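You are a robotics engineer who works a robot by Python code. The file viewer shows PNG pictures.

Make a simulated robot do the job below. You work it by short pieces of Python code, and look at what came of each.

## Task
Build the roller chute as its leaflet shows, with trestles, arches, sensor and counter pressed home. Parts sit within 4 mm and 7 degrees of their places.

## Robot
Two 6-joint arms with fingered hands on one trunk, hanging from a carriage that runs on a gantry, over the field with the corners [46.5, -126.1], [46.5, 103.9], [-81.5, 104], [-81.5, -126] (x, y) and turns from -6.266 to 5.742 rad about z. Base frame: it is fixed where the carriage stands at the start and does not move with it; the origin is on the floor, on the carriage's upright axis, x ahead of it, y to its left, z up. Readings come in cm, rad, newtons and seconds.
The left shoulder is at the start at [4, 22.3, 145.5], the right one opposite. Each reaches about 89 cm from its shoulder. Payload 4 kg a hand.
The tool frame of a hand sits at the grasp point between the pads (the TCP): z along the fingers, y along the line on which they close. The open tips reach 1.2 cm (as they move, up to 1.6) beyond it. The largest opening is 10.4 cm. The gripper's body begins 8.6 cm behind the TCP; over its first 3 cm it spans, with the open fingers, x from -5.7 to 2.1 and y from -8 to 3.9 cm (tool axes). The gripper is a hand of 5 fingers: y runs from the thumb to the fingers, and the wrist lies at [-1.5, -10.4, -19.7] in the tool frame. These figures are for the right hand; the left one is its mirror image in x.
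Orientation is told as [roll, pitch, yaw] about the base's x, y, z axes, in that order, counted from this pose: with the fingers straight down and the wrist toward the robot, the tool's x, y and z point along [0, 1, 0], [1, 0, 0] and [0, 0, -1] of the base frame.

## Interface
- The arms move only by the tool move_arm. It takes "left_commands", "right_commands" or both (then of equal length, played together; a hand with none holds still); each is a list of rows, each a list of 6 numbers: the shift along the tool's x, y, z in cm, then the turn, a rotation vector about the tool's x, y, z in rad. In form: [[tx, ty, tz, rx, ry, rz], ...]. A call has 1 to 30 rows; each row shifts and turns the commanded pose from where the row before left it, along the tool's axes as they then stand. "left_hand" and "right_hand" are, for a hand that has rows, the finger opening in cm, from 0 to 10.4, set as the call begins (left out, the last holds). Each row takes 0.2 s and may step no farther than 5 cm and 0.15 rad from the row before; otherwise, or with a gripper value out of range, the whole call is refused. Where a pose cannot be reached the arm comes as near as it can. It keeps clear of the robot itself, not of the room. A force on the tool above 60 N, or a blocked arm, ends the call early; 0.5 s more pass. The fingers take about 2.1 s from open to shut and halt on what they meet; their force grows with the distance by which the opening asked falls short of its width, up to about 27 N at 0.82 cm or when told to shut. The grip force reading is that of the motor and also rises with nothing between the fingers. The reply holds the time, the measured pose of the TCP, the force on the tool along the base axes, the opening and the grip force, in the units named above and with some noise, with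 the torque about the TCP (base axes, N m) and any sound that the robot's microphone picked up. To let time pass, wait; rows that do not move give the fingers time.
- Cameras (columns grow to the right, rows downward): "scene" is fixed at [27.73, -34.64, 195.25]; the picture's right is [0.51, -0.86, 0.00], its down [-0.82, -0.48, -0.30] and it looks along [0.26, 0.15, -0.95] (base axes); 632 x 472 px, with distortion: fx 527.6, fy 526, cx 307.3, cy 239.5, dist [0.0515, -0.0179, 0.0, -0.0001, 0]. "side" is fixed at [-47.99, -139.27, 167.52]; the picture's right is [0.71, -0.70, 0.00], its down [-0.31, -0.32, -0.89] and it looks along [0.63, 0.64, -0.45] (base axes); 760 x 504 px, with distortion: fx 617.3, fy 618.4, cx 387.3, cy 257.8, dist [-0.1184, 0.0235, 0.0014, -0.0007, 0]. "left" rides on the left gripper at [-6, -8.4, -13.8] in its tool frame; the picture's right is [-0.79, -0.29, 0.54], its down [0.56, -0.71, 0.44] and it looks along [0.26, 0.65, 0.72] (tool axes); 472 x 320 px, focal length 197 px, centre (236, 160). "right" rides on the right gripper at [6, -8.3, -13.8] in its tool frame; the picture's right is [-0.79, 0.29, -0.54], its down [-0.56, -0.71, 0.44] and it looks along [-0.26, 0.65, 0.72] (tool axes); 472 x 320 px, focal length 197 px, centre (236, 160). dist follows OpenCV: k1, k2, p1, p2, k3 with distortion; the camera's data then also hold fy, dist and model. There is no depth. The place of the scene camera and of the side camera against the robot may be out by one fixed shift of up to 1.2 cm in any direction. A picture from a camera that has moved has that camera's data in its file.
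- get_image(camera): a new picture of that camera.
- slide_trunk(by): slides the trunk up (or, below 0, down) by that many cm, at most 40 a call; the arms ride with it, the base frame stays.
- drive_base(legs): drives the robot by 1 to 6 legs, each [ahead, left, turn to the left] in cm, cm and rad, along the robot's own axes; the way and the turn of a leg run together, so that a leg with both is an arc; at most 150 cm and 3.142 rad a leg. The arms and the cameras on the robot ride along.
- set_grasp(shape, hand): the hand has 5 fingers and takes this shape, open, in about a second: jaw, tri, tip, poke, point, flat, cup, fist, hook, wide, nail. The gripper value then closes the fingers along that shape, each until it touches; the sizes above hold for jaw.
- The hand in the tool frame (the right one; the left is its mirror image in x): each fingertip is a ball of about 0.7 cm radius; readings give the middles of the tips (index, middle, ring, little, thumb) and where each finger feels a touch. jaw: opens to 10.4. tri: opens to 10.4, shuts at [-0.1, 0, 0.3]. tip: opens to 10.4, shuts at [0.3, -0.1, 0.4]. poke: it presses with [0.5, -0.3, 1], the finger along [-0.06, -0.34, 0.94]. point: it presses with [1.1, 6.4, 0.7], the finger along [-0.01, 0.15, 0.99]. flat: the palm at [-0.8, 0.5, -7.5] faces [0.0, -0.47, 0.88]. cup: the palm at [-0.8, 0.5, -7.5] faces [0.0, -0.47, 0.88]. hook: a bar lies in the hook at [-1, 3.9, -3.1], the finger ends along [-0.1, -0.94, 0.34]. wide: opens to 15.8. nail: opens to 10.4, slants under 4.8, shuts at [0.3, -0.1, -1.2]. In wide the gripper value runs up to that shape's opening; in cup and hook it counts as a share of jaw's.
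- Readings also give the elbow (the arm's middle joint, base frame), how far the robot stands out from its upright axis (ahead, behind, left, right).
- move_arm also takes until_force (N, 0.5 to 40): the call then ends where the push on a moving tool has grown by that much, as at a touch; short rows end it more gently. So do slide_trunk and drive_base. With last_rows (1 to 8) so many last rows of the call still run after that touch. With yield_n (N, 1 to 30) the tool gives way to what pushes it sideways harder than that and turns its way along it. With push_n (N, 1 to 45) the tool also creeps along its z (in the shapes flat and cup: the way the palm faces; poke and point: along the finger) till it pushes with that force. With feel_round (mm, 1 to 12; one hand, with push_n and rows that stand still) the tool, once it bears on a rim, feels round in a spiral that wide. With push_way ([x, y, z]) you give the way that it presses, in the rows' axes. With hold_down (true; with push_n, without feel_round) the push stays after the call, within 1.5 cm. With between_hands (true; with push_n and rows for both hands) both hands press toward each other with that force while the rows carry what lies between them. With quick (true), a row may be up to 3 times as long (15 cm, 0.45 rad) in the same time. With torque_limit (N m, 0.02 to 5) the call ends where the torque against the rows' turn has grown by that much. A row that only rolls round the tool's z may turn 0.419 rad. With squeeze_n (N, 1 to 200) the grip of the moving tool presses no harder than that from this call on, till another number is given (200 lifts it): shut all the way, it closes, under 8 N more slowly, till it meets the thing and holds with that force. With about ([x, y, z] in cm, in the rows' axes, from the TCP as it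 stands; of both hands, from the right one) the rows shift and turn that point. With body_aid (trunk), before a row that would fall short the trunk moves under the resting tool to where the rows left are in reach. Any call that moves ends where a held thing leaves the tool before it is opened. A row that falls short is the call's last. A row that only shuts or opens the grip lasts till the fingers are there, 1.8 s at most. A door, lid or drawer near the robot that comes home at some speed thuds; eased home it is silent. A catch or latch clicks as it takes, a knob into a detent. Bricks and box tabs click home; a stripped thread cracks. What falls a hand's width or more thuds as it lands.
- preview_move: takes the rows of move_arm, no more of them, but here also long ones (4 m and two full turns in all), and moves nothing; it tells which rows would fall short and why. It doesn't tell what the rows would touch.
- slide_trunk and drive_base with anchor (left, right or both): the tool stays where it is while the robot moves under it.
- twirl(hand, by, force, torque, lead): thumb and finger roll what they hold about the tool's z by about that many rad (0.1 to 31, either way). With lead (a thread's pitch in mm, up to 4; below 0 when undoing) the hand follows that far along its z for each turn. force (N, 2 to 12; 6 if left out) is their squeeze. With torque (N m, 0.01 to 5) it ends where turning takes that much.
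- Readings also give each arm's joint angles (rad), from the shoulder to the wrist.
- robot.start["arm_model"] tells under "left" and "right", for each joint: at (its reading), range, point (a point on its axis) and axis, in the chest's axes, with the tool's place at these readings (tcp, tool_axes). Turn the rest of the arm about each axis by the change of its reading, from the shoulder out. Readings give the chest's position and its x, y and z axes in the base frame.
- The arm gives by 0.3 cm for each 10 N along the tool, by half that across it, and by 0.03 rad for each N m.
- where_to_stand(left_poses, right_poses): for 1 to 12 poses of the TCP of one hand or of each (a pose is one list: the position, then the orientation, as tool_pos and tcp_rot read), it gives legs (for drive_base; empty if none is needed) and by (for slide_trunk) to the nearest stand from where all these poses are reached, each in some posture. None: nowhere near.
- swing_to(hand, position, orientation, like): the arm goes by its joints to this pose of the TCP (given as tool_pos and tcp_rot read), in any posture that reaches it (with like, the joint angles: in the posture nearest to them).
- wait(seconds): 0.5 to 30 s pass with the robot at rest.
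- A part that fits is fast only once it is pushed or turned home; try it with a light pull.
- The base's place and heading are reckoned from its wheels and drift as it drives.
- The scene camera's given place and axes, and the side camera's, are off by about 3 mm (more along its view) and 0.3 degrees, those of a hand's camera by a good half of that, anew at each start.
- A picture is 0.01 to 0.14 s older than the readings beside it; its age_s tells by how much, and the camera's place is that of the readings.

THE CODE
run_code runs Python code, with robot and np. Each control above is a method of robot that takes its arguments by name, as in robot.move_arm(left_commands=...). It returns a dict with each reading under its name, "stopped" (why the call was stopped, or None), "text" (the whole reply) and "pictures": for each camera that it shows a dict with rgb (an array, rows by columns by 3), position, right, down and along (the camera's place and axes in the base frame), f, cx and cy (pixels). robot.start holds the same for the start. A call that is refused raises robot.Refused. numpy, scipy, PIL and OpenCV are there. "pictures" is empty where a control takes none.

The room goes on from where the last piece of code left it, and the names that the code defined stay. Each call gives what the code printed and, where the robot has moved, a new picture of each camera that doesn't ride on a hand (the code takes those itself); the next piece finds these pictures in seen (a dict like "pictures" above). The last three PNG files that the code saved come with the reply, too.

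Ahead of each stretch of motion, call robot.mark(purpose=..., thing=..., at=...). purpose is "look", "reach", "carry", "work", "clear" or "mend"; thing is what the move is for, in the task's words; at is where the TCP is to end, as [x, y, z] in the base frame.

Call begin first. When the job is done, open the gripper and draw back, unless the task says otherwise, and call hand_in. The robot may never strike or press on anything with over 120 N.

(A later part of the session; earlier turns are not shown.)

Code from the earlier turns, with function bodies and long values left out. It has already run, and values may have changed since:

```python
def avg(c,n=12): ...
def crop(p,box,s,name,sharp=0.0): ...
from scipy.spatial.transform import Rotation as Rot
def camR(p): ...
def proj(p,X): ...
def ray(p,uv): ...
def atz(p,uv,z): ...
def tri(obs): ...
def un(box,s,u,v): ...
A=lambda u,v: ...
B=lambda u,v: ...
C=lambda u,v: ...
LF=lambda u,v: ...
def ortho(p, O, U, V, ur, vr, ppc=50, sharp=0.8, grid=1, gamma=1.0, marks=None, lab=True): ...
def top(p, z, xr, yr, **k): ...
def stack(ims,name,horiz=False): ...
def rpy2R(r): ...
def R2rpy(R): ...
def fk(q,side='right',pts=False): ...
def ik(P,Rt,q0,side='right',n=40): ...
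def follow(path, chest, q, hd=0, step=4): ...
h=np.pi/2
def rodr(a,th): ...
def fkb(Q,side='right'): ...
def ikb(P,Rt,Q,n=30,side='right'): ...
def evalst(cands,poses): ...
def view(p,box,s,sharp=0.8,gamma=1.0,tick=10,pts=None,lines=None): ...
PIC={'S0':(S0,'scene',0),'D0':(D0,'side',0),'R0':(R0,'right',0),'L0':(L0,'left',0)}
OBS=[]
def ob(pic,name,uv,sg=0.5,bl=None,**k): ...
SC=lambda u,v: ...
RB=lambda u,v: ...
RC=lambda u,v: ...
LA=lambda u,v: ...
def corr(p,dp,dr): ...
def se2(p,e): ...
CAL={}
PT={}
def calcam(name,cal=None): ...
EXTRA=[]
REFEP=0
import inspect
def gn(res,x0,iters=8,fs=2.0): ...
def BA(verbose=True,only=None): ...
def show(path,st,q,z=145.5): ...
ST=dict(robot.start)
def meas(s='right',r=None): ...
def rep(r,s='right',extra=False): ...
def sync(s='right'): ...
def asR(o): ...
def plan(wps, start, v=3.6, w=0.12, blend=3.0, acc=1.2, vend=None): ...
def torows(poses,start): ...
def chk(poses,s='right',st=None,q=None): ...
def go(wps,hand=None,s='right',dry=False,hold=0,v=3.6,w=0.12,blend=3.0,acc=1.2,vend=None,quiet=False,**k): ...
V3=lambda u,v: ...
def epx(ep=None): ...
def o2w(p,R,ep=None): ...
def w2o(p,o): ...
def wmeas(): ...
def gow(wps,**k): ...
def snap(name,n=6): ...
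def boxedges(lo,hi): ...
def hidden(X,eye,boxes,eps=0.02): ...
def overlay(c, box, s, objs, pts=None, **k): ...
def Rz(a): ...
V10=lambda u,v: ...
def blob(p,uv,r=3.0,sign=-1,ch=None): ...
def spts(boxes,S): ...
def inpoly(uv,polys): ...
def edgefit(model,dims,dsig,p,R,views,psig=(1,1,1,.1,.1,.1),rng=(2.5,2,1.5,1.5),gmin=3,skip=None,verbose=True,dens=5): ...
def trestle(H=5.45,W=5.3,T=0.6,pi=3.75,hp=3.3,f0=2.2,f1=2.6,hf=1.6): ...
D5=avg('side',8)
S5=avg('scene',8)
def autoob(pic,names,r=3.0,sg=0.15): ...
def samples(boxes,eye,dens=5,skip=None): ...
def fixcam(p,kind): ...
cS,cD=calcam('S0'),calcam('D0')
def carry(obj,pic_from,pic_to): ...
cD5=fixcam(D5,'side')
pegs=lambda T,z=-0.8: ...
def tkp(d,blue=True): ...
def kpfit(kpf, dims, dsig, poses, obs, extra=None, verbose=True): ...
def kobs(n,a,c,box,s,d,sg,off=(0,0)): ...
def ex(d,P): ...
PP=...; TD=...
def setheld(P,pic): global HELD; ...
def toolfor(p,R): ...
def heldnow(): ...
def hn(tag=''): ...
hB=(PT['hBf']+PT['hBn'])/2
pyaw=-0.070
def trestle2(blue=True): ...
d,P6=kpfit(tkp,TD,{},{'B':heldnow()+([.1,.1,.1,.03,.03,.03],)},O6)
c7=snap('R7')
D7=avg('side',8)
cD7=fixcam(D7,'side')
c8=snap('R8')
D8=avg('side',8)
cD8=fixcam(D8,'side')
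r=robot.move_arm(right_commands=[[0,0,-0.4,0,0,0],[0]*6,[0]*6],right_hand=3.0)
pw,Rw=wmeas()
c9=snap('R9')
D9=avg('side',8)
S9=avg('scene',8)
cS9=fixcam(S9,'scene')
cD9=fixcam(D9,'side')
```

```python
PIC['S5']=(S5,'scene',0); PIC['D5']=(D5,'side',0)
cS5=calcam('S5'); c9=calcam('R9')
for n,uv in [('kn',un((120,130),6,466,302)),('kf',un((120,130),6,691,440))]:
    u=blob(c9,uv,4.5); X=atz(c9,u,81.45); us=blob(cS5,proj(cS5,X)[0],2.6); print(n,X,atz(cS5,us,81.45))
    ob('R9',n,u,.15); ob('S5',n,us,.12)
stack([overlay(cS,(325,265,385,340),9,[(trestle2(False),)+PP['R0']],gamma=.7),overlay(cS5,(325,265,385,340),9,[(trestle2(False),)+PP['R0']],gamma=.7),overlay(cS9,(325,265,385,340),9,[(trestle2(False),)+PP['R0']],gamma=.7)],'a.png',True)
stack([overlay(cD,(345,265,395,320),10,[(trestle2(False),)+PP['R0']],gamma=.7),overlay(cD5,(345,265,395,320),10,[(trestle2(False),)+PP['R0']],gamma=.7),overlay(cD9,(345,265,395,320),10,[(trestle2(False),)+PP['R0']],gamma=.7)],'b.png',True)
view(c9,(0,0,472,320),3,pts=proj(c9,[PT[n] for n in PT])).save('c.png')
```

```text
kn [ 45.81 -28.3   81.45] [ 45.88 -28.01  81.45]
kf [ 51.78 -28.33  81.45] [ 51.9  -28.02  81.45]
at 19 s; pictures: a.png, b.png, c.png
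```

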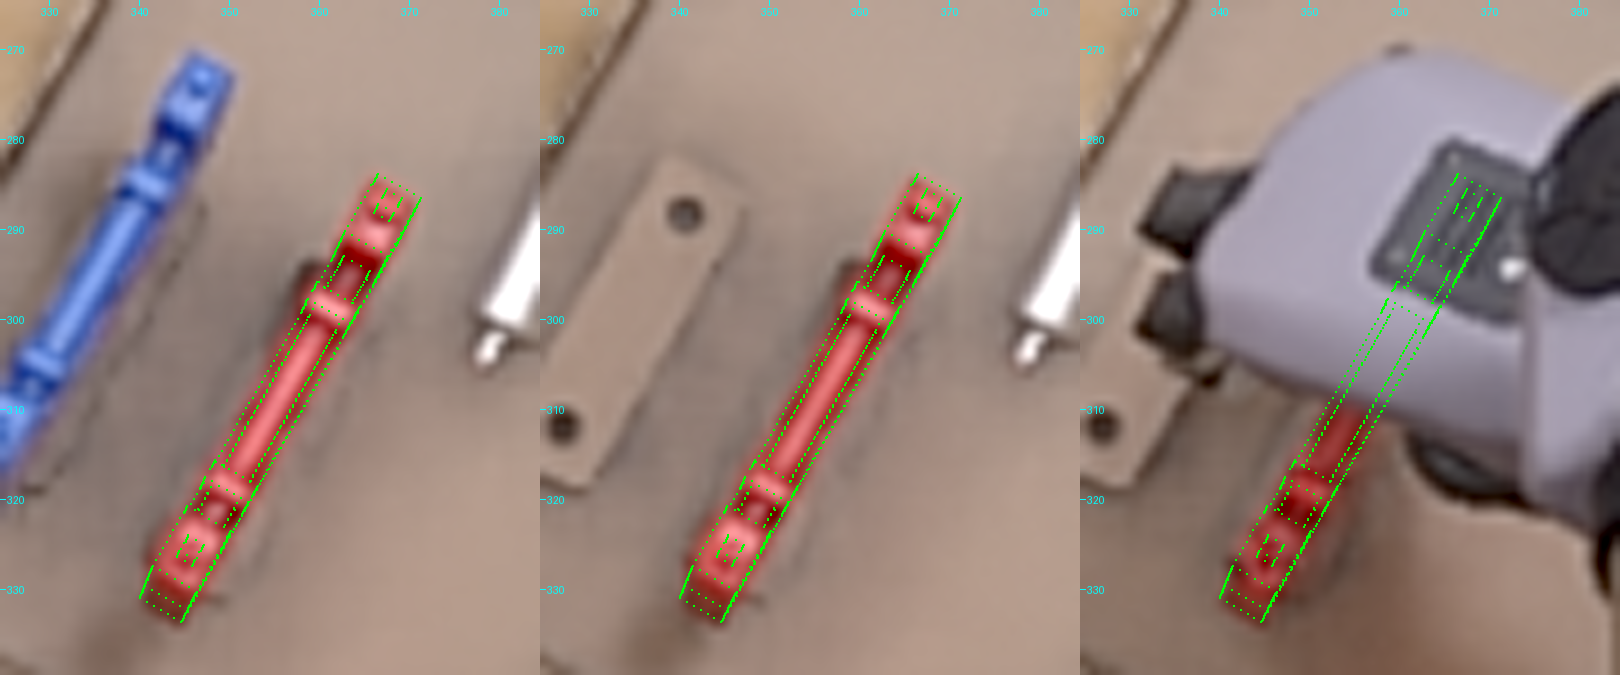

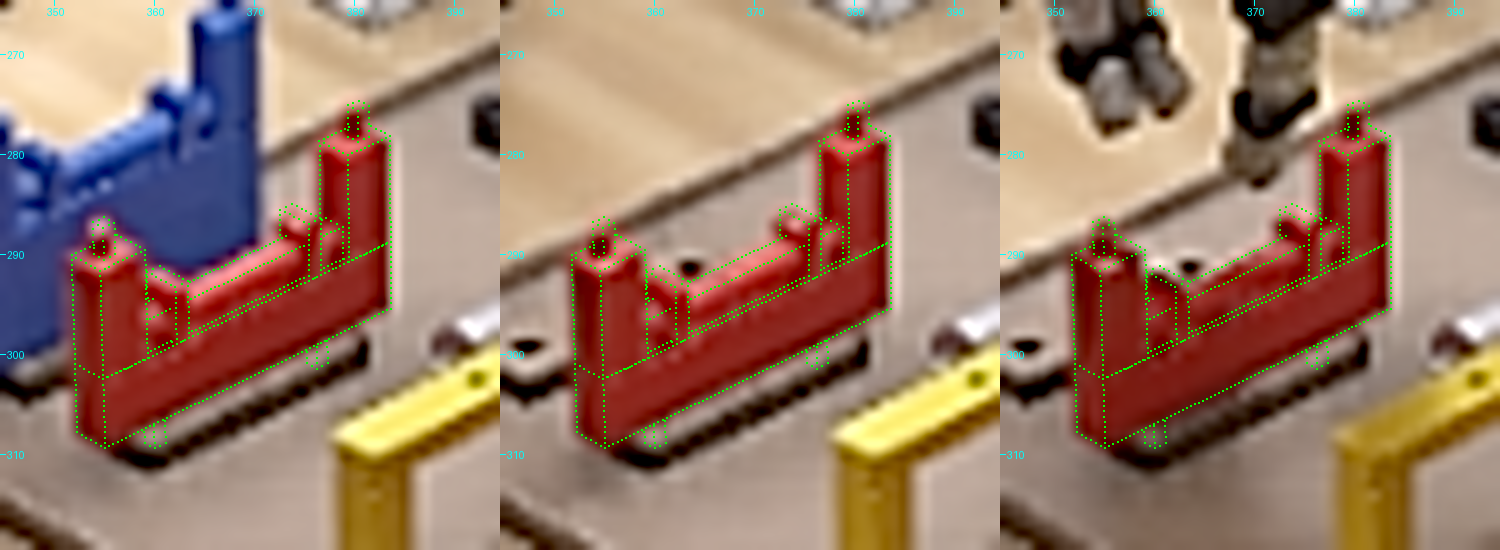

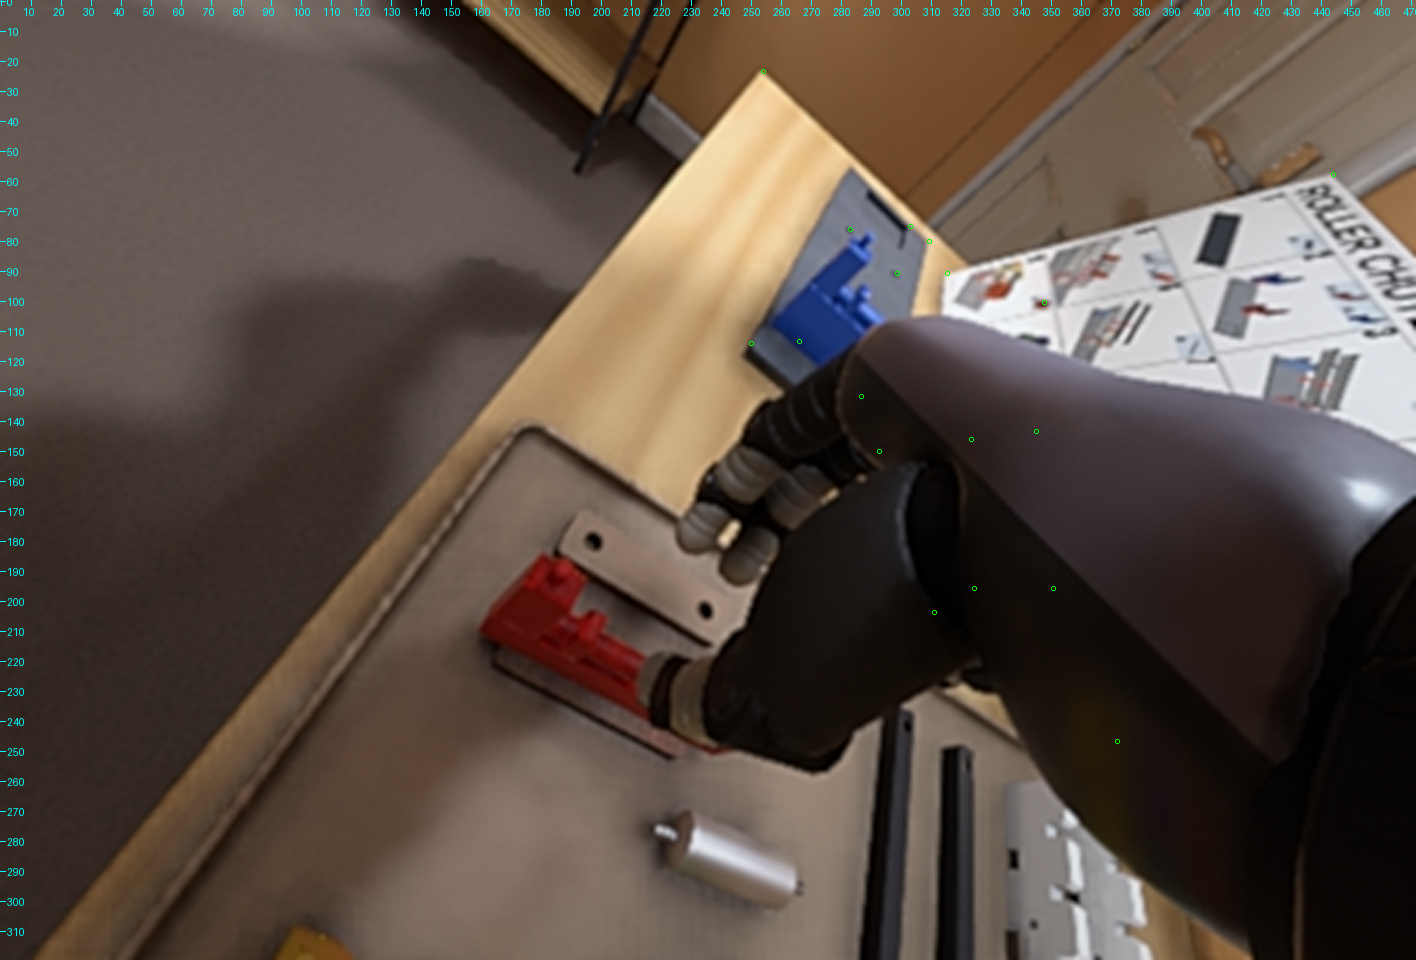

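```python
p=avg('right',6); print(p['position'],p['along'],p['age_s'],PIC['R9'][0]['position'],PIC['R9'][0]['along'],PIC['R9'][0]['age_s'])
for n,uv in [('kn',un((120,130),6,466,302)),('kf',un((120,130),6,691,440))]:
    print(blob(p,uv,4.5),blob(c9,uv,4.5))
for n in PIC: print(n,PIC[n][0]['age_s'],end='; ')
r=robot.get_image(camera='right'); print(r['text'],r['taken'])
print(meas()[0]+meas()[1]@np.array([6,-8.3,-13.8]))
for n in ['R1','R2','R3','R4','R5','R6','R7','R8','R9']:
    q=PIC[n][0]
    if 'tool' in q: print(n,q['tool'][1].T@(q['position']-q['tool'][0]),(q['tool'][1].T@q['along'])*100)
```

```text
[ 41.71 -41.1  103.35] [ 0.26  0.64 -0.72] 0.106 [ 41.71 -41.1  103.35] [ 0.26  0.64 -0.72] 0.106
[197.52 179.92] [197.52 179.93]
[234.64 203.08] [234.64 203.07]
S0 0.083; D0 0.107; R0 0.113; L0 0.113; R1 0.088; R2 0.097; R3 0.103; R4 0.109; R5 0.105; R6 0.11; R7 0.094; R8 0.098; R9 0.106; S5 0.108; D5 0.1; taken 
[ 41.91 -41.11 103.24]
R2 [  5.99  -8.21 -13.79] [-25.68  64.59  71.89]
R3 [  6.18  -8.08 -13.64] [-25.77  64.45  71.98]
R4 [  6.18  -8.07 -13.64] [-25.81  64.44  71.98]
R5 [  5.98  -8.29 -13.71] [-25.66  64.62  71.87]
R6 [  6.08  -8.22 -13.84] [-25.67  64.65  71.84]
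R7 [  6.19  -8.19 -13.89] [-25.81  64.68  71.77]
R8 [  6.14  -8.28 -13.78] [-25.59  64.66  71.86]
R9 [  6.2   -8.3  -13.91] [-25.8   64.5   71.93]
at 19 s; pictures: none, as the robot has not moved
```

```python
Ls=[PIC[n][0] for n in ['R2','R3','R5','R6','R7','R8','R9']]
RCT=Rot.from_matrix([q['tool'][1].T@camR(q).T for q in Ls]).mean().as_matrix(); CT=np.array([6.04,-8.27,-13.79]); print(RCT.T)
def toolof(p):
    R=camR(p).T@RCT.T; return np.array(p['position'])-R@CT,R
def meas(s='right',r=None):
    if s=='right' and r is None: return toolof(robot.get_image(camera='right')['pictures']['right'])
    r=ST if r is None else r
    return np.array(r[s+'_tool_pos'],float),rpy2R(r[s+'_tcp_rot'])
for n in PIC:
    if PIC[n][1]=='right': PIC[n][0]['tool']=toolof(PIC[n][0])
def setheld(P,pic):
    global HELD
    tp,tR=wtool(pic); HELD=(tR.T@(P[0]-tp),tR.T@P[1])
def wtool(pic):
    # the tool's pose in the world, with this picture's own correction
    p,kind,ep=PIC[pic]; x=CAL.get('pic'+pic,np.zeros(6)); return o2w(*toolof(corr(p,x[:3],x[3:])),ep)
LOOSE={'R1':1,'R2':3,'R3':2,'R9':3}
src=inspect.getsource(BA) if False else None
def BA(verbose=True,only=None):
    names=sorted({o[1] for o in OBS}); pics=sorted({o[0] for o in OBS})
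    blocks={'shift':np.array([.6]*3),'scene':np.array([.25,.25,.45,.005,.005,.005]),'side':np.array([.25,.25,.45,.005,.005,.005]),
      'right':np.array([.15,.15,.2,.004,.004,.003]),'left':np.array([.15,.15,.2,.004,.004,.003])}
    for n in pics:
        if PIC[n][1] in('left','right'):
            blocks['pic'+n]=np.array([.02]*3+[.0005]*3)+LOOSE.get(n,0)*np.array([.06]*3+[.001]*3)
            if PIC[n][2]!=REFEP: blocks['ep%d'%PIC[n][2]]=np.array([1,1,.02])
    for n in names:
        if n not in PT:
            l=[(calcam(o[0]),o[2]) for o in OBS if o[1]==n]
            PT[n]=tri(l)[0] if len(l)>1 else atz(l[0][0],l[0][1],83)
    keys=list(blocks); sg=np.concatenate([blocks[k] for k in keys]); nb=len(sg)
    x0=np.r_[np.concatenate([CAL.get(k,0*blocks[k]) for k in keys])/sg,np.concatenate([PT[n] for n in names])]
    idx={n:i for i,n in enumerate(names)}
    grp={pc:([idx[o[1]] for o in OBS if o[0]==pc],np.array([o[2] for o in OBS if o[0]==pc]),np.array([o[3] for o in OBS if o[0]==pc])) for pc in pics}
    def unpack(x):
        v=x[:nb]*sg; cal={};t=0
        for k in keys: cal[k]=v[t:t+len(blocks[k])]; t+=len(blocks[k])
        return cal,x[nb:].reshape(-1,3)
    def res(x):
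        cal,X=unpack(x); r=[x[:nb]]
        for pc in pics:
            i,uv,s=grp[pc]; r.append(((proj(calcam(pc,cal),X[i])-uv)/s[:,None]).ravel())
        pt=dict(zip(names,X))
        for f in EXTRA: r.append(np.atleast_1d(f(pt,cal)))
        return np.concatenate(r)
    s=gn(res,x0)
    cal,X=unpack(s.x); CAL.update(cal); PT.update(dict(zip(names,X)))
    cov=np.linalg.pinv(s.jac.T@s.jac); sdd=np.sqrt(np.diag(cov)); sd=sdd[nb:].reshape(-1,3)
    if verbose:
        sc,_=unpack(sdd)
        for k in keys:
            if not k.startswith('pic') or k[3:] in LOOSE: print(k,np.round(cal[k],4).tolist(),'sd',np.round(sc[k],4).tolist())
        for n in names:
            if only is None or n in only: print(n,PT[n],'sd',sd[idx[n]],' '.join('%s(%.1f,%.1f)'%(o[0],*(proj(calcam(o[0]),PT[n])[0]-o[2])) for o in OBS if o[1]==n))
    print('cost',round(s.cost,1),'dof',s.n)
sync()
gow([([48.0,-32.88,83.3],h-.006)],v=2.5,acc=1.0,vend=0.5,hold=1)
c10=snap('R10')
r=robot.move_arm(right_commands=[[0]*6],right_hand=0.0,squeeze_n=18); rep(r); print(r['right_fingertips'])
c11=snap('R11')
autoob('R10',[]); autoob('R4',['hBn'],None)
for pic in ('R10',):
    for n in('kn','kf'):
        if n not in PT: PT[n]=atz(cS5,[o[2] for o in OBS if o[0]=='S5' and o[1]==n][0],81.45)
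stack([view(c10,(160,135,340,265),6,gamma=.7,pts=proj(c10,[PT['kn'],PT['kf']])),view(c11,(160,135,340,265),6,gamma=.7)],'a.png')
```

```text
[[-0.79  0.29 -0.54]
 [-0.56 -0.71  0.43]
 [-0.26  0.65  0.72]]
t 20.5 stop None pos [48.09, -32.93, 83.21] rot [-0.003, 0.0, 1.565] F [0.2, 0.1, -0.8] T [0.02, -0.02, -0.01] w 3.2 g 0.1 q [-0.24  0.79  1.3   1.58 -1.1  -1.66]
    right joints allow a turn about the tool's z of [4.189, -1.571]
   err mm [ 0.61 -0.27 -1.  ] mrad [ 3.03 -0.83  3.92]
t 22.2 stop None pos [48.1, -32.91, 83.25] rot [-0.003, 0.0, 1.565] F [0.1, 0.3, 1.4] T [0.01, 0.0, 0.02] w 0.92 g 9.9 q [-0.24  0.79  1.3   1.58 -1.09 -1.66]
    right_mean force [-0.26, 0.3, 0.27]
    right_touch [[0.62, 0.29, 0.51], None, None, None, [0.09, -0.92, 0.28]]
    right joints allow a turn about the tool's z of [4.189, -1.571]
[[0.62, 0.98, 0.57], [-1.04, 1.07, 0.38], [-2.6, -0.72, -5.59], [-4.28, -1.0, -6.09], [-0.02, -1.68, 0.39]]
R4 hBn pred [276.68 114.83] d [-0.3  -0.07]
at 22 s; pictures: scene, side, a.png
```

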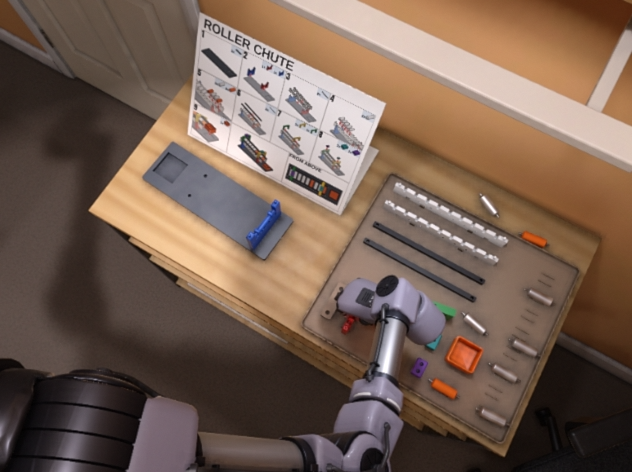

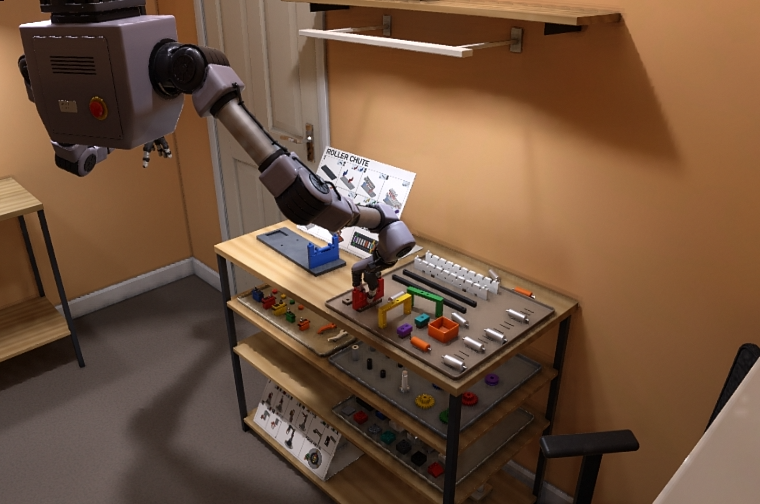

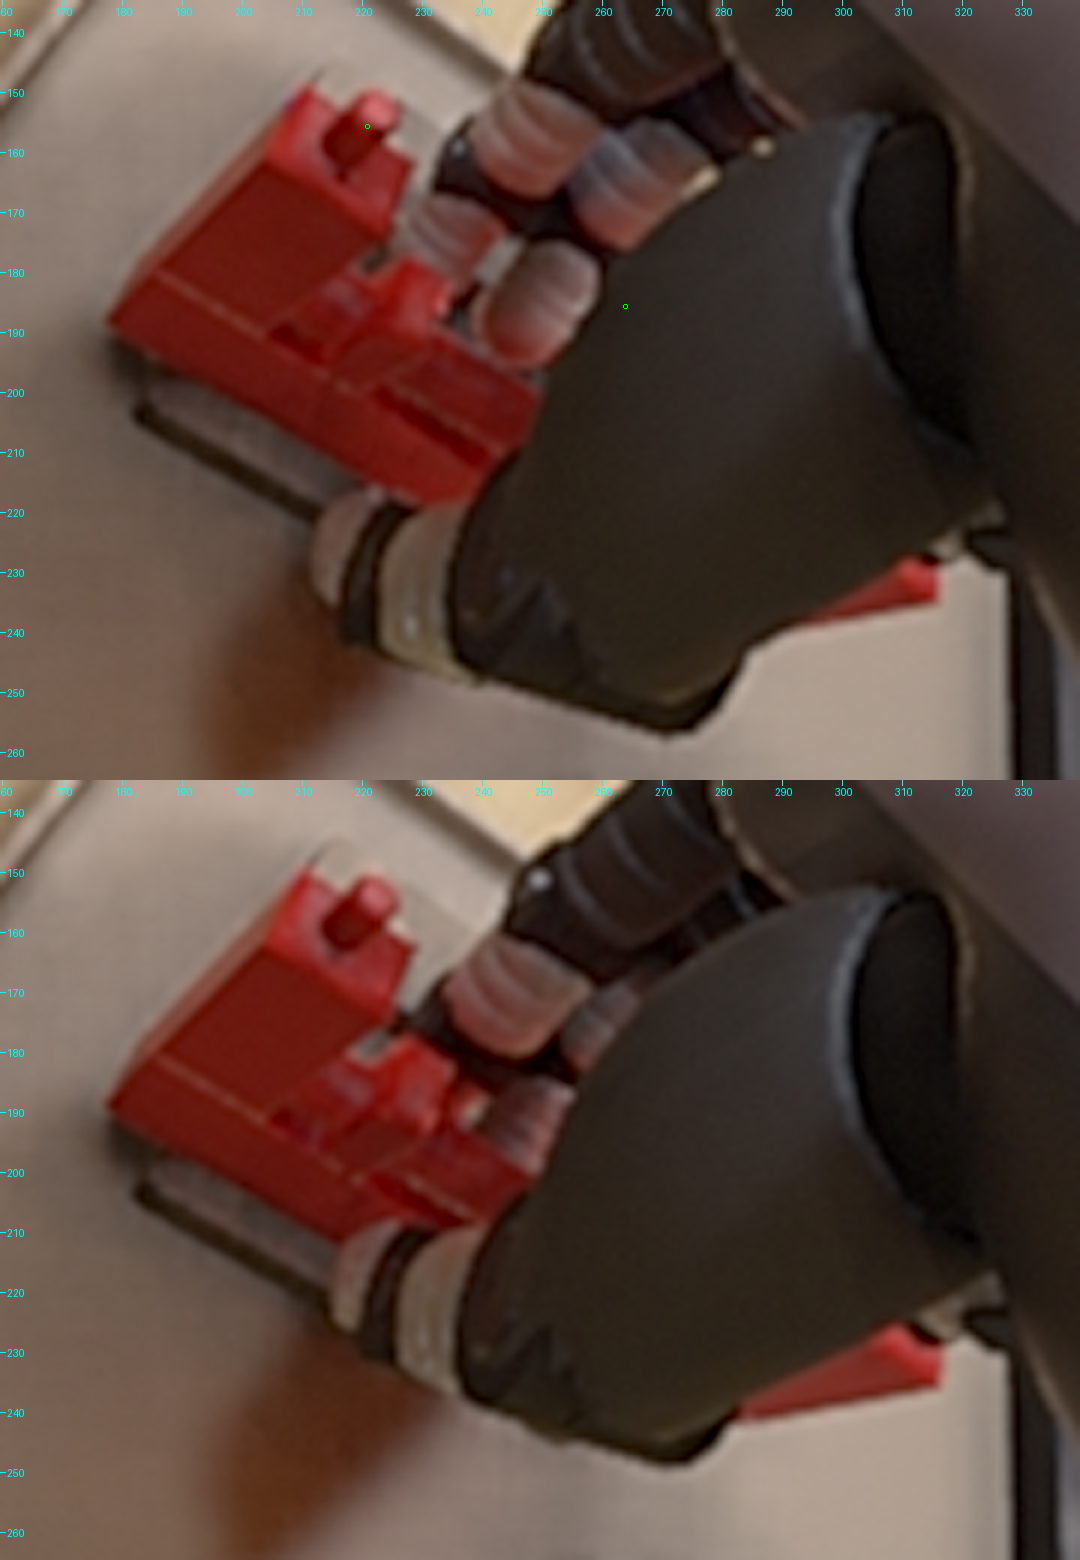

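```python
BA(only=['hBn','hBf','hRn','hRf','kn','kf'])
hB=(PT['hBf']+PT['hBn'])/2; hR=(PT['hRf']+PT['hRn'])/2
O11=kobs('R',0,calcam('R11'),(160,135),6,dict(pegN=(375,115),BL=(306,86),FL=(264,164),FR=(389,241),BR=(417,167),FLb=(104,325),fFR=(943,602),seam=(154,277)),.35)
d,P11=kpfit(tkp,TD,{},{'R':PP['R0']+([.1,.1,.1,.02,.01,.02],)},O11)
setheld(P11['R'],'R11'); print(HELD[0])
robot.mark(purpose='carry',thing='red trestle',at=[55.5,13.1,83.2])
sync(); pw,Rw=wmeas()
tp,tR=toolfor(hR+[0,0,2.3],Rz(pyaw))
gow([(pw+[0,0,4.5],Rw),([52,-15,94.3],h-.03),([54.8,3,94.3],tR),(tp+[0,-.3,3],tR),(tp,tR)],v=3.6,acc=0.9,vend=0.5,blend=[2,5,5,2.5],hold=2); hn()
print(ST['right_fingertips'])
c12=snap('R12'); D12=avg('side',8); cD12=fixcam(D12,'side')
view(c12,(160,135,340,265),8,gamma=.7).save('a.png')
stack([view(cD12,(265,205,315,260),16,gamma=.7,sharp=.3),overlay(cD12,(265,205,315,260),16,[(trestle2(False),)+heldnow()],gamma=.7,sharp=.3)],'b.png',True)
```

```text
shift [-0.1777, 0.0275, -0.236] sd [0.329, 0.3035, 0.3269]
scene [-0.0302, -0.0651, 0.317, -0.0016, 0.0051, -0.0017] sd [0.2204, 0.2314, 0.3166, 0.0027, 0.0024, 0.0016]
side [-0.019, 0.0242, -0.4003, 0.0039, 0.0004, -0.0011] sd [0.2221, 0.229, 0.367, 0.0017, 0.0017, 0.002]
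right [0.0708, 0.051, -0.1447, -0.0004, 0.0024, -0.0021] sd [0.1043, 0.1046, 0.1381, 0.0018, 0.0018, 0.0012]
left [0.041, 0.078, -0.0223, 0.001, -0.001, -0.0012] sd [0.1373, 0.1265, 0.1768, 0.0036, 0.0035, 0.0028]
picR1 [-0.0635, 0.0271, 0.0185, 0.0011, 0.0011, 0.0002] sd [0.0676, 0.067, 0.0593, 0.0013, 0.0013, 0.0011]
ep1 [0.0021, 0.0231, 0.0031] sd [0.1113, 0.1254, 0.0017]
picR2 [-0.0321, -0.031, -0.0156, 0.0004, 0.0006, 0.001] sd [0.139, 0.1435, 0.1715, 0.0025, 0.0026, 0.0028]
picR3 [-0.0117, -0.0106, -0.0, -0.0001, 0.0001, 0.0001] sd [0.0834, 0.0841, 0.1359, 0.0021, 0.0021, 0.0025]
picR9 [0.0535, -0.0758, 0.0937, -0.0008, -0.0004, 0.0] sd [0.125, 0.1467, 0.1681, 0.0033, 0.0033, 0.0035]
hBf [58.06 -6.91 81.43] sd [0.1  0.11 0.17] S0(0.1,0.1) D0(0.1,0.1) R0(0.0,0.0) R1(-0.0,0.0) R5(0.1,-0.2)
hBn [52.07 -6.46 81.43] sd [0.1  0.11 0.17] S0(-0.0,-0.1) D0(-0.0,-0.1) R0(-0.0,-0.0) R1(-0.0,-0.1) R5(-0.2,0.1) R3(-0.0,-0.0) R4(0.1,-0.0)
hRf [59.4  12.57 81.43] sd [0.12 0.13 0.17] S0(0.0,-0.0) D0(-0.1,0.1) R1(0.0,-0.0)
hRn [53.41 12.99 81.43] sd [0.12 0.13 0.17] S0(-0.0,-0.0) D0(-0.0,-0.0) R1(-0.0,0.0) R2(0.0,-0.1) R5(0.1,-0.0) R6(-0.1,0.1)
kf [ 52.01 -28.01  81.15] sd [0.13 0.1  0.37] R9(-0.0,-0.0) S5(0.0,-0.0)
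kn [ 45.95 -28.    81.18] sd [0.11 0.1  0.37] R9(0.0,0.0) S5(-0.0,0.0)
cost 52.8 dof 116
R [ 49.06 -33.15  81.51] [0.0124, -0.0001, 0.0153] sd [0.026, 0.032, 0.038, 0.006, 0.004, 0.004]
R/pegN(0.3,0.5) R/BL(-0.3,0.5) R/FL(0.2,-0.3) R/FR(-0.5,-0.1) R/BR(0.0,-0.3) R/FLb(-0.3,0.2) R/fFR(0.1,-0.0) R/seam(0.3,-0.8) cost 16.9
[-0.9  -0.21  1.74]
t 26.6 stop None pos [55.59, 13.1, 85.59] rot [-0.005, 0.009, 1.488] F [-1.2, 0.2, -0.3] T [0.0, -0.02, 0.03] w 0.64 g 18.0 q [ 0.4  -0.15  1.04  0.44 -1.12 -1.14]
    right_mean force [0.02, -0.05, -0.96]
    right_touch [[0.59, 0.53, 0.4], [-1.04, 0.39, 0.31], None, None, [0.07, -0.81, 0.3]]
    right joints allow a turn about the tool's z of [0.175, -0.524]
   err mm [-0.13  1.63  0.47] mrad [ 1.81 -4.39  6.03]
 held [56.4  12.95 83.78] [0.0021, -0.0043, -0.064]
[[0.57, 0.85, 0.37], [-0.99, 0.92, 0.31], [-2.69, -0.4, -6.58], [-4.27, -0.7, -7.0], [0.04, -1.18, 0.34]]
at 27 s; pictures: scene, side, a.png, b.png
```

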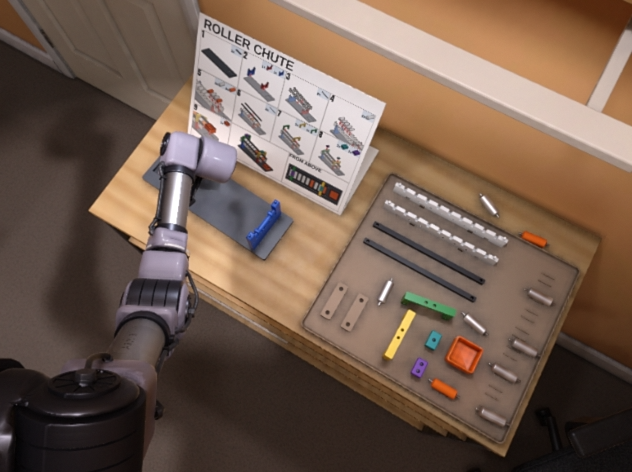

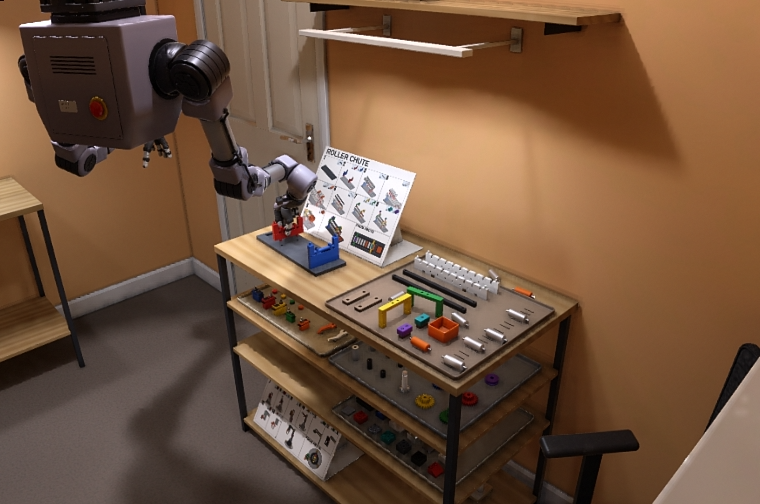

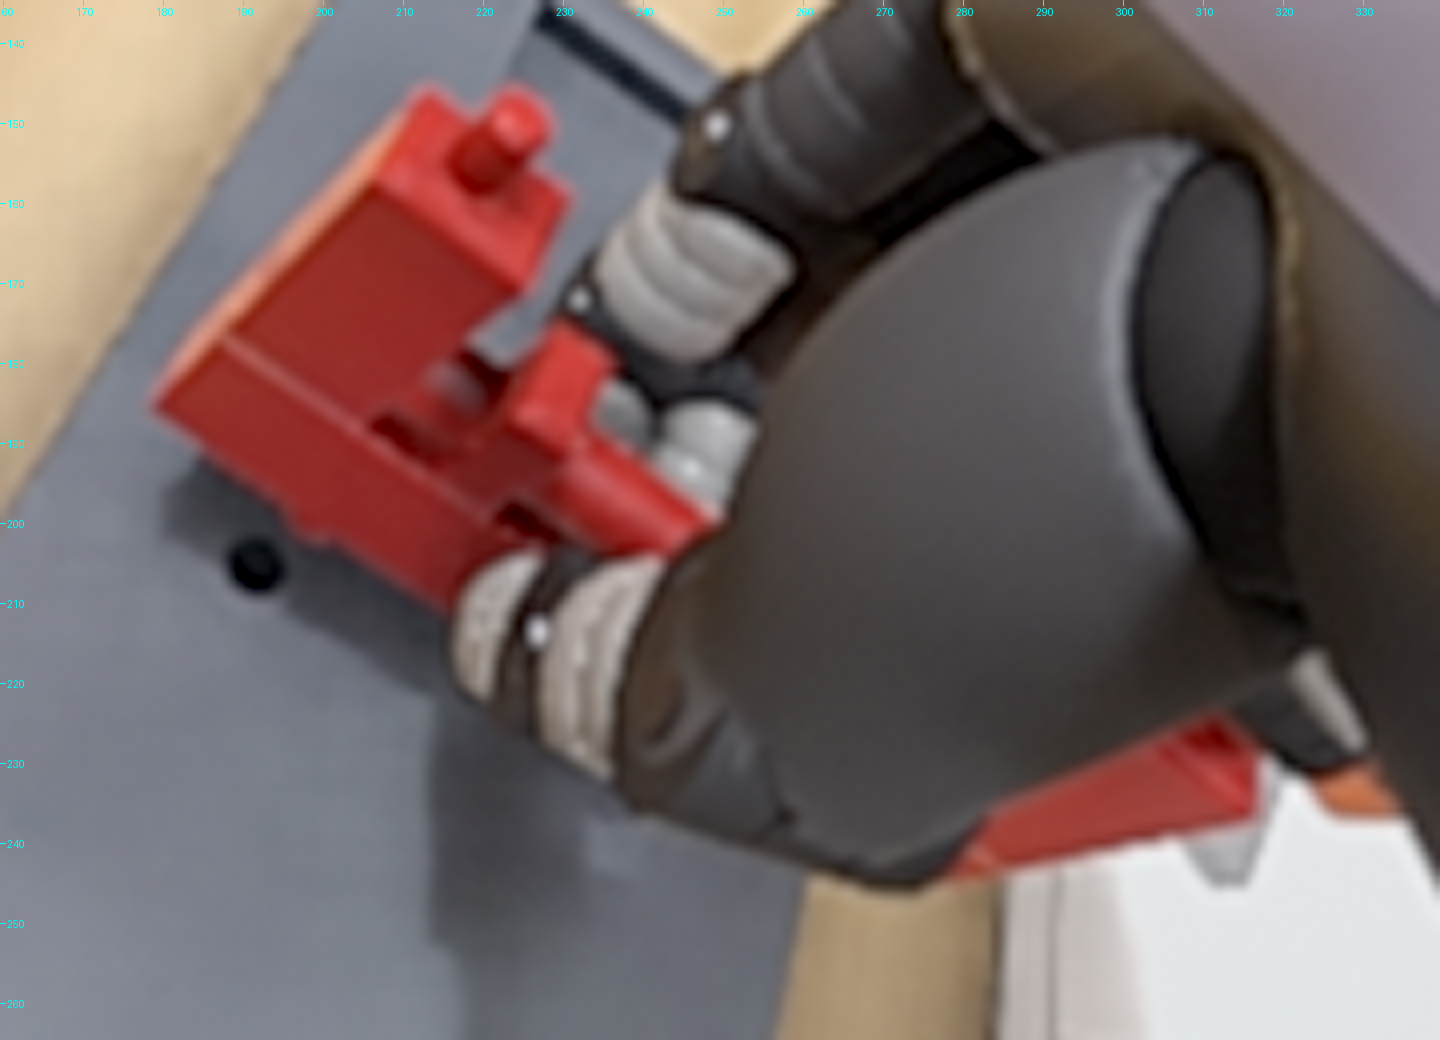

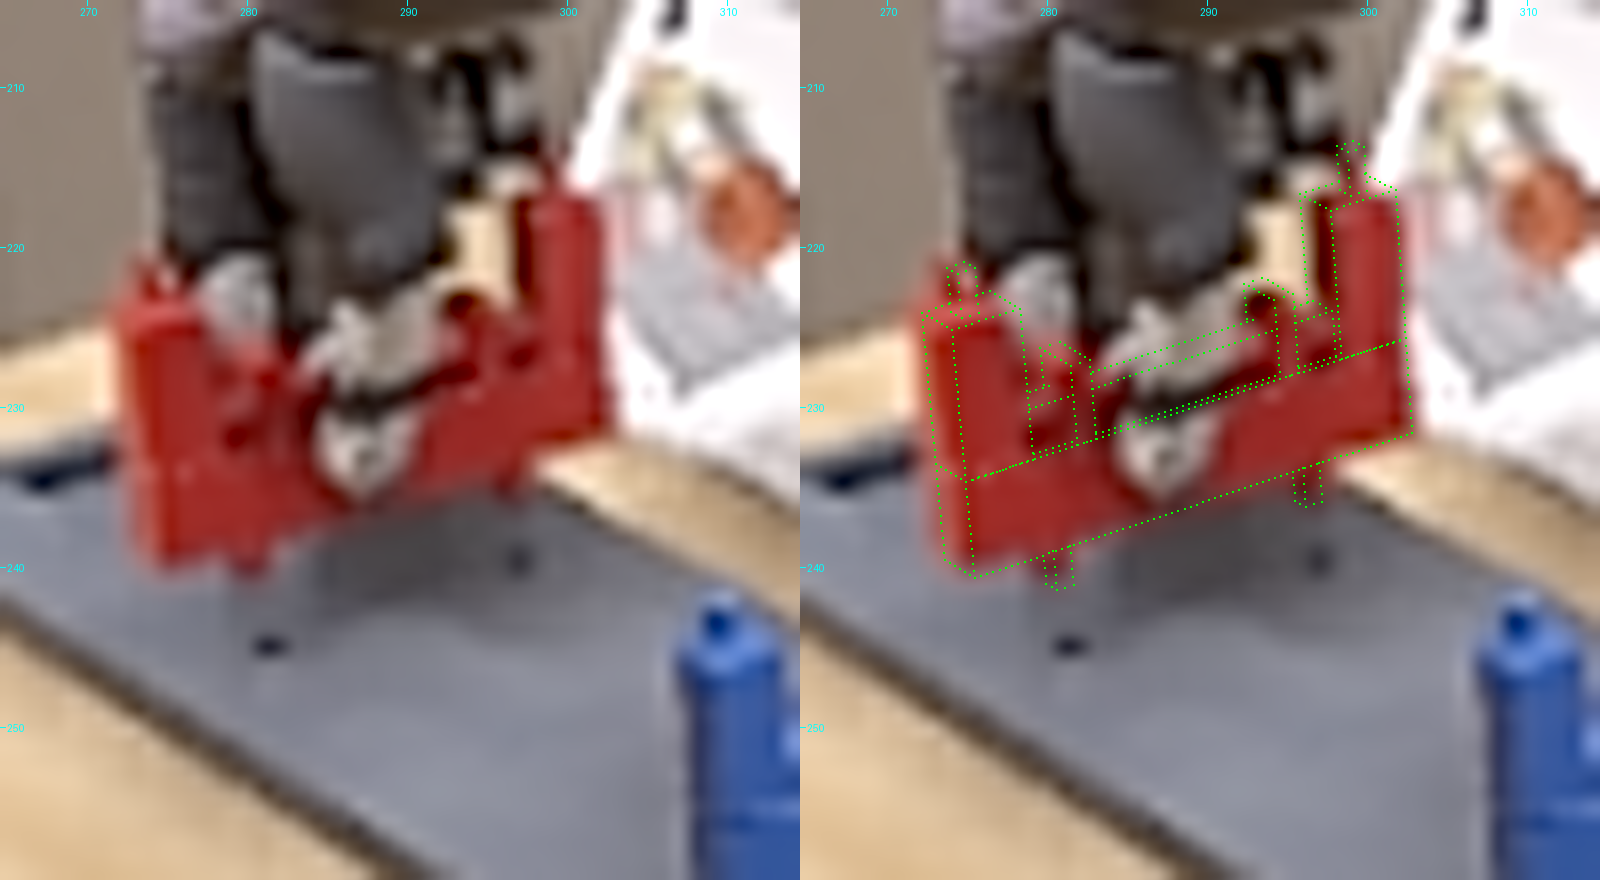

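```python
autoob('R12',['hRn'],None); BA(only=['hBn','hBf','hRn','hRf'])
hB=(PT['hBf']+PT['hBn'])/2; hR=(PT['hRf']+PT['hRn'])/2
c12=calcam('R12'); cD12=fixcam(D12,'side')
O12=kobs('R',0,c12,(160,135),8,dict(pegN=(519,118),BL=(425,82),FL=(374,186),FR=(528,290),BR=(575,190),FLb=(146,404),fFR=(1258,820),seam=(220,340),bN=(316,517)),.35)
O12+=kobs('R',0,cD12,(265,205),16,dict(bN=(250,563),bF=(512,482),cN=(155,305),FRb=(610,432)),.3)
d,P12=kpfit(tkp,TD,{},{'R':heldnow()+([.3,.3,.15,.04,.04,.04],)},O12)
print(pegs((0,)+P12['R'],-1.0),PT['hRn'],PT['hRf'],hR)
print(proj(cD12,[PT['hRn'],PT['hRf']]))
```

```text
R12 hRn pred [191.43 205.21] d [ 0.86 -0.88]
shift [-0.2456, -0.1437, -0.1888] sd [0.3283, 0.2899, 0.3238]
scene [-0.0103, -0.0869, 0.2336, -0.0028, 0.006, -0.0023] sd [0.22, 0.232, 0.3131, 0.0027, 0.0023, 0.0015]
side [-0.029, 0.0589, -0.5098, 0.0037, 0.0004, -0.0018] sd [0.2214, 0.2289, 0.3685, 0.0017, 0.0017, 0.002]
right [0.0791, 0.0875, -0.1453, -0.0006, 0.0023, -0.0029] sd [0.1034, 0.1034, 0.138, 0.0017, 0.0017, 0.0011]
left [-0.0061, 0.0771, 0.0293, 0.001, 0.0005, -0.0011] sd [0.1344, 0.1248, 0.175, 0.0036, 0.0034, 0.0028]
picR1 [-0.0528, 0.0159, 0.0044, 0.0009, 0.0011, 0.0001] sd [0.0669, 0.0665, 0.0584, 0.0013, 0.0013, 0.0011]
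ep1 [0.0202, 0.0264, 0.0032] sd [0.1108, 0.1238, 0.0017]
picR2 [-0.0356, -0.0288, -0.0161, 0.0005, 0.0007, 0.001] sd [0.1392, 0.1436, 0.1715, 0.0025, 0.0026, 0.0028]
picR3 [-0.0254, -0.005, 0.004, -0.0, 0.0003, 0.0001] sd [0.0832, 0.0839, 0.1359, 0.0021, 0.0021, 0.0025]
picR9 [0.0381, -0.0711, 0.0798, -0.0008, -0.0002, 0.0] sd [0.1242, 0.1462, 0.1676, 0.0033, 0.0033, 0.0035]
hBf [58.13 -6.88 81.38] sd [0.1  0.1  0.17] S0(0.1,0.2) D0(0.1,0.1) R0(0.0,0.0) R1(-0.0,0.0) R5(0.1,-0.2)
hBn [52.13 -6.44 81.38] sd [0.1  0.1  0.17] S0(0.0,-0.1) D0(0.0,-0.1) R0(-0.0,-0.0) R1(-0.0,-0.1) R5(-0.1,0.1) R3(-0.0,-0.0) R4(0.0,-0.0)
hRf [59.49 12.65 81.38] sd [0.11 0.11 0.17] S0(0.0,-0.0) D0(-0.1,0.1) R1(0.0,0.0)
hRn [53.49 13.08 81.38] sd [0.11 0.11 0.17] S0(-0.1,-0.0) D0(-0.1,-0.0) R1(-0.0,0.0) R2(0.0,-0.1) R5(0.2,-0.0) R6(-0.1,0.1) R12(-0.1,0.0)
cost 56.5 dof 118
R [56.38 12.9  83.91] [-0.0092, -0.0012, -0.1129] sd [0.022, 0.029, 0.037, 0.005, 0.003, 0.004]
R/pegN(0.3,0.5) R/BL(0.2,0.6) R/FL(-0.3,-1.2) R/FR(-0.1,-0.2) R/BR(-0.3,0.6) R/FLb(0.1,0.6) R/fFR(0.9,-0.2) R/seam(0.1,-1.0) R/bN(-0.5,-1.3) R/bN(0.3,0.6) R/bF(-0.1,0.8) R/cN(0.2,-0.1) R/FRb(0.4,0.1) cost 45.7
[[53.4  13.23 82.91]
 [59.36 12.56 82.91]] [53.49 13.08 81.38] [59.49 12.65 81.38] [56.49 12.87 81.38]
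[[281.36 244.8 ]
 [296.93 239.65]]
at 27 s; pictures: none, as the robot has not moved
```

```python
setheld(P12['R'],'R12'); sync()
gow([toolfor(hR+[0,0,1.35],Rz(pyaw))],v=0.8,acc=0.5,vend=0.4,hold=2); hn()
c13=snap('R13'); D13=avg('side',8); cD13=fixcam(D13,'side')
stack([view(c13,(165,135,255,225),9,gamma=.7,pts=proj(c13,[PT['hRn']])),overlay(c13,(165,135,255,225),9,[(trestle2(False),)+heldnow()],gamma=.7)],'a.png',True)
stack([view(cD13,(268,215,308,255),20,gamma=.7,sharp=.3),overlay(cD13,(268,215,308,255),20,[(trestle2(False),)+heldnow()],gamma=.7,sharp=.3)],'b.png',True)
overlay(c13,(260,200,340,260),9,[(trestle2(False),)+heldnow()],gamma=.7).save('c.png')
```

```text
t 27.7 stop None pos [55.72, 13.01, 84.28] rot [0.0, 0.003, 1.526] F [0.6, 0.7, -0.6] T [-0.01, 0.01, -0.01] w 0.64 g 17.8 q [ 0.44 -0.13  0.95  0.48 -1.1  -1.21]
    right_mean force [0.05, -0.01, -0.41]
    right_touch [[0.58, 0.47, 0.41], [-0.95, 0.34, 0.28], None, None, [0.05, -0.8, 0.3]]
    right joints allow a turn about the tool's z of [0.349, -0.349]
   err mm [-0.21 -1.55 -0.98] mrad [-2.63  4.99 -2.67]
 held [56.46 12.71 82.63] [-0.003, 0.0048, -0.0727]
at 28 s; pictures: scene, side, a.png, b.png, c.png
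```

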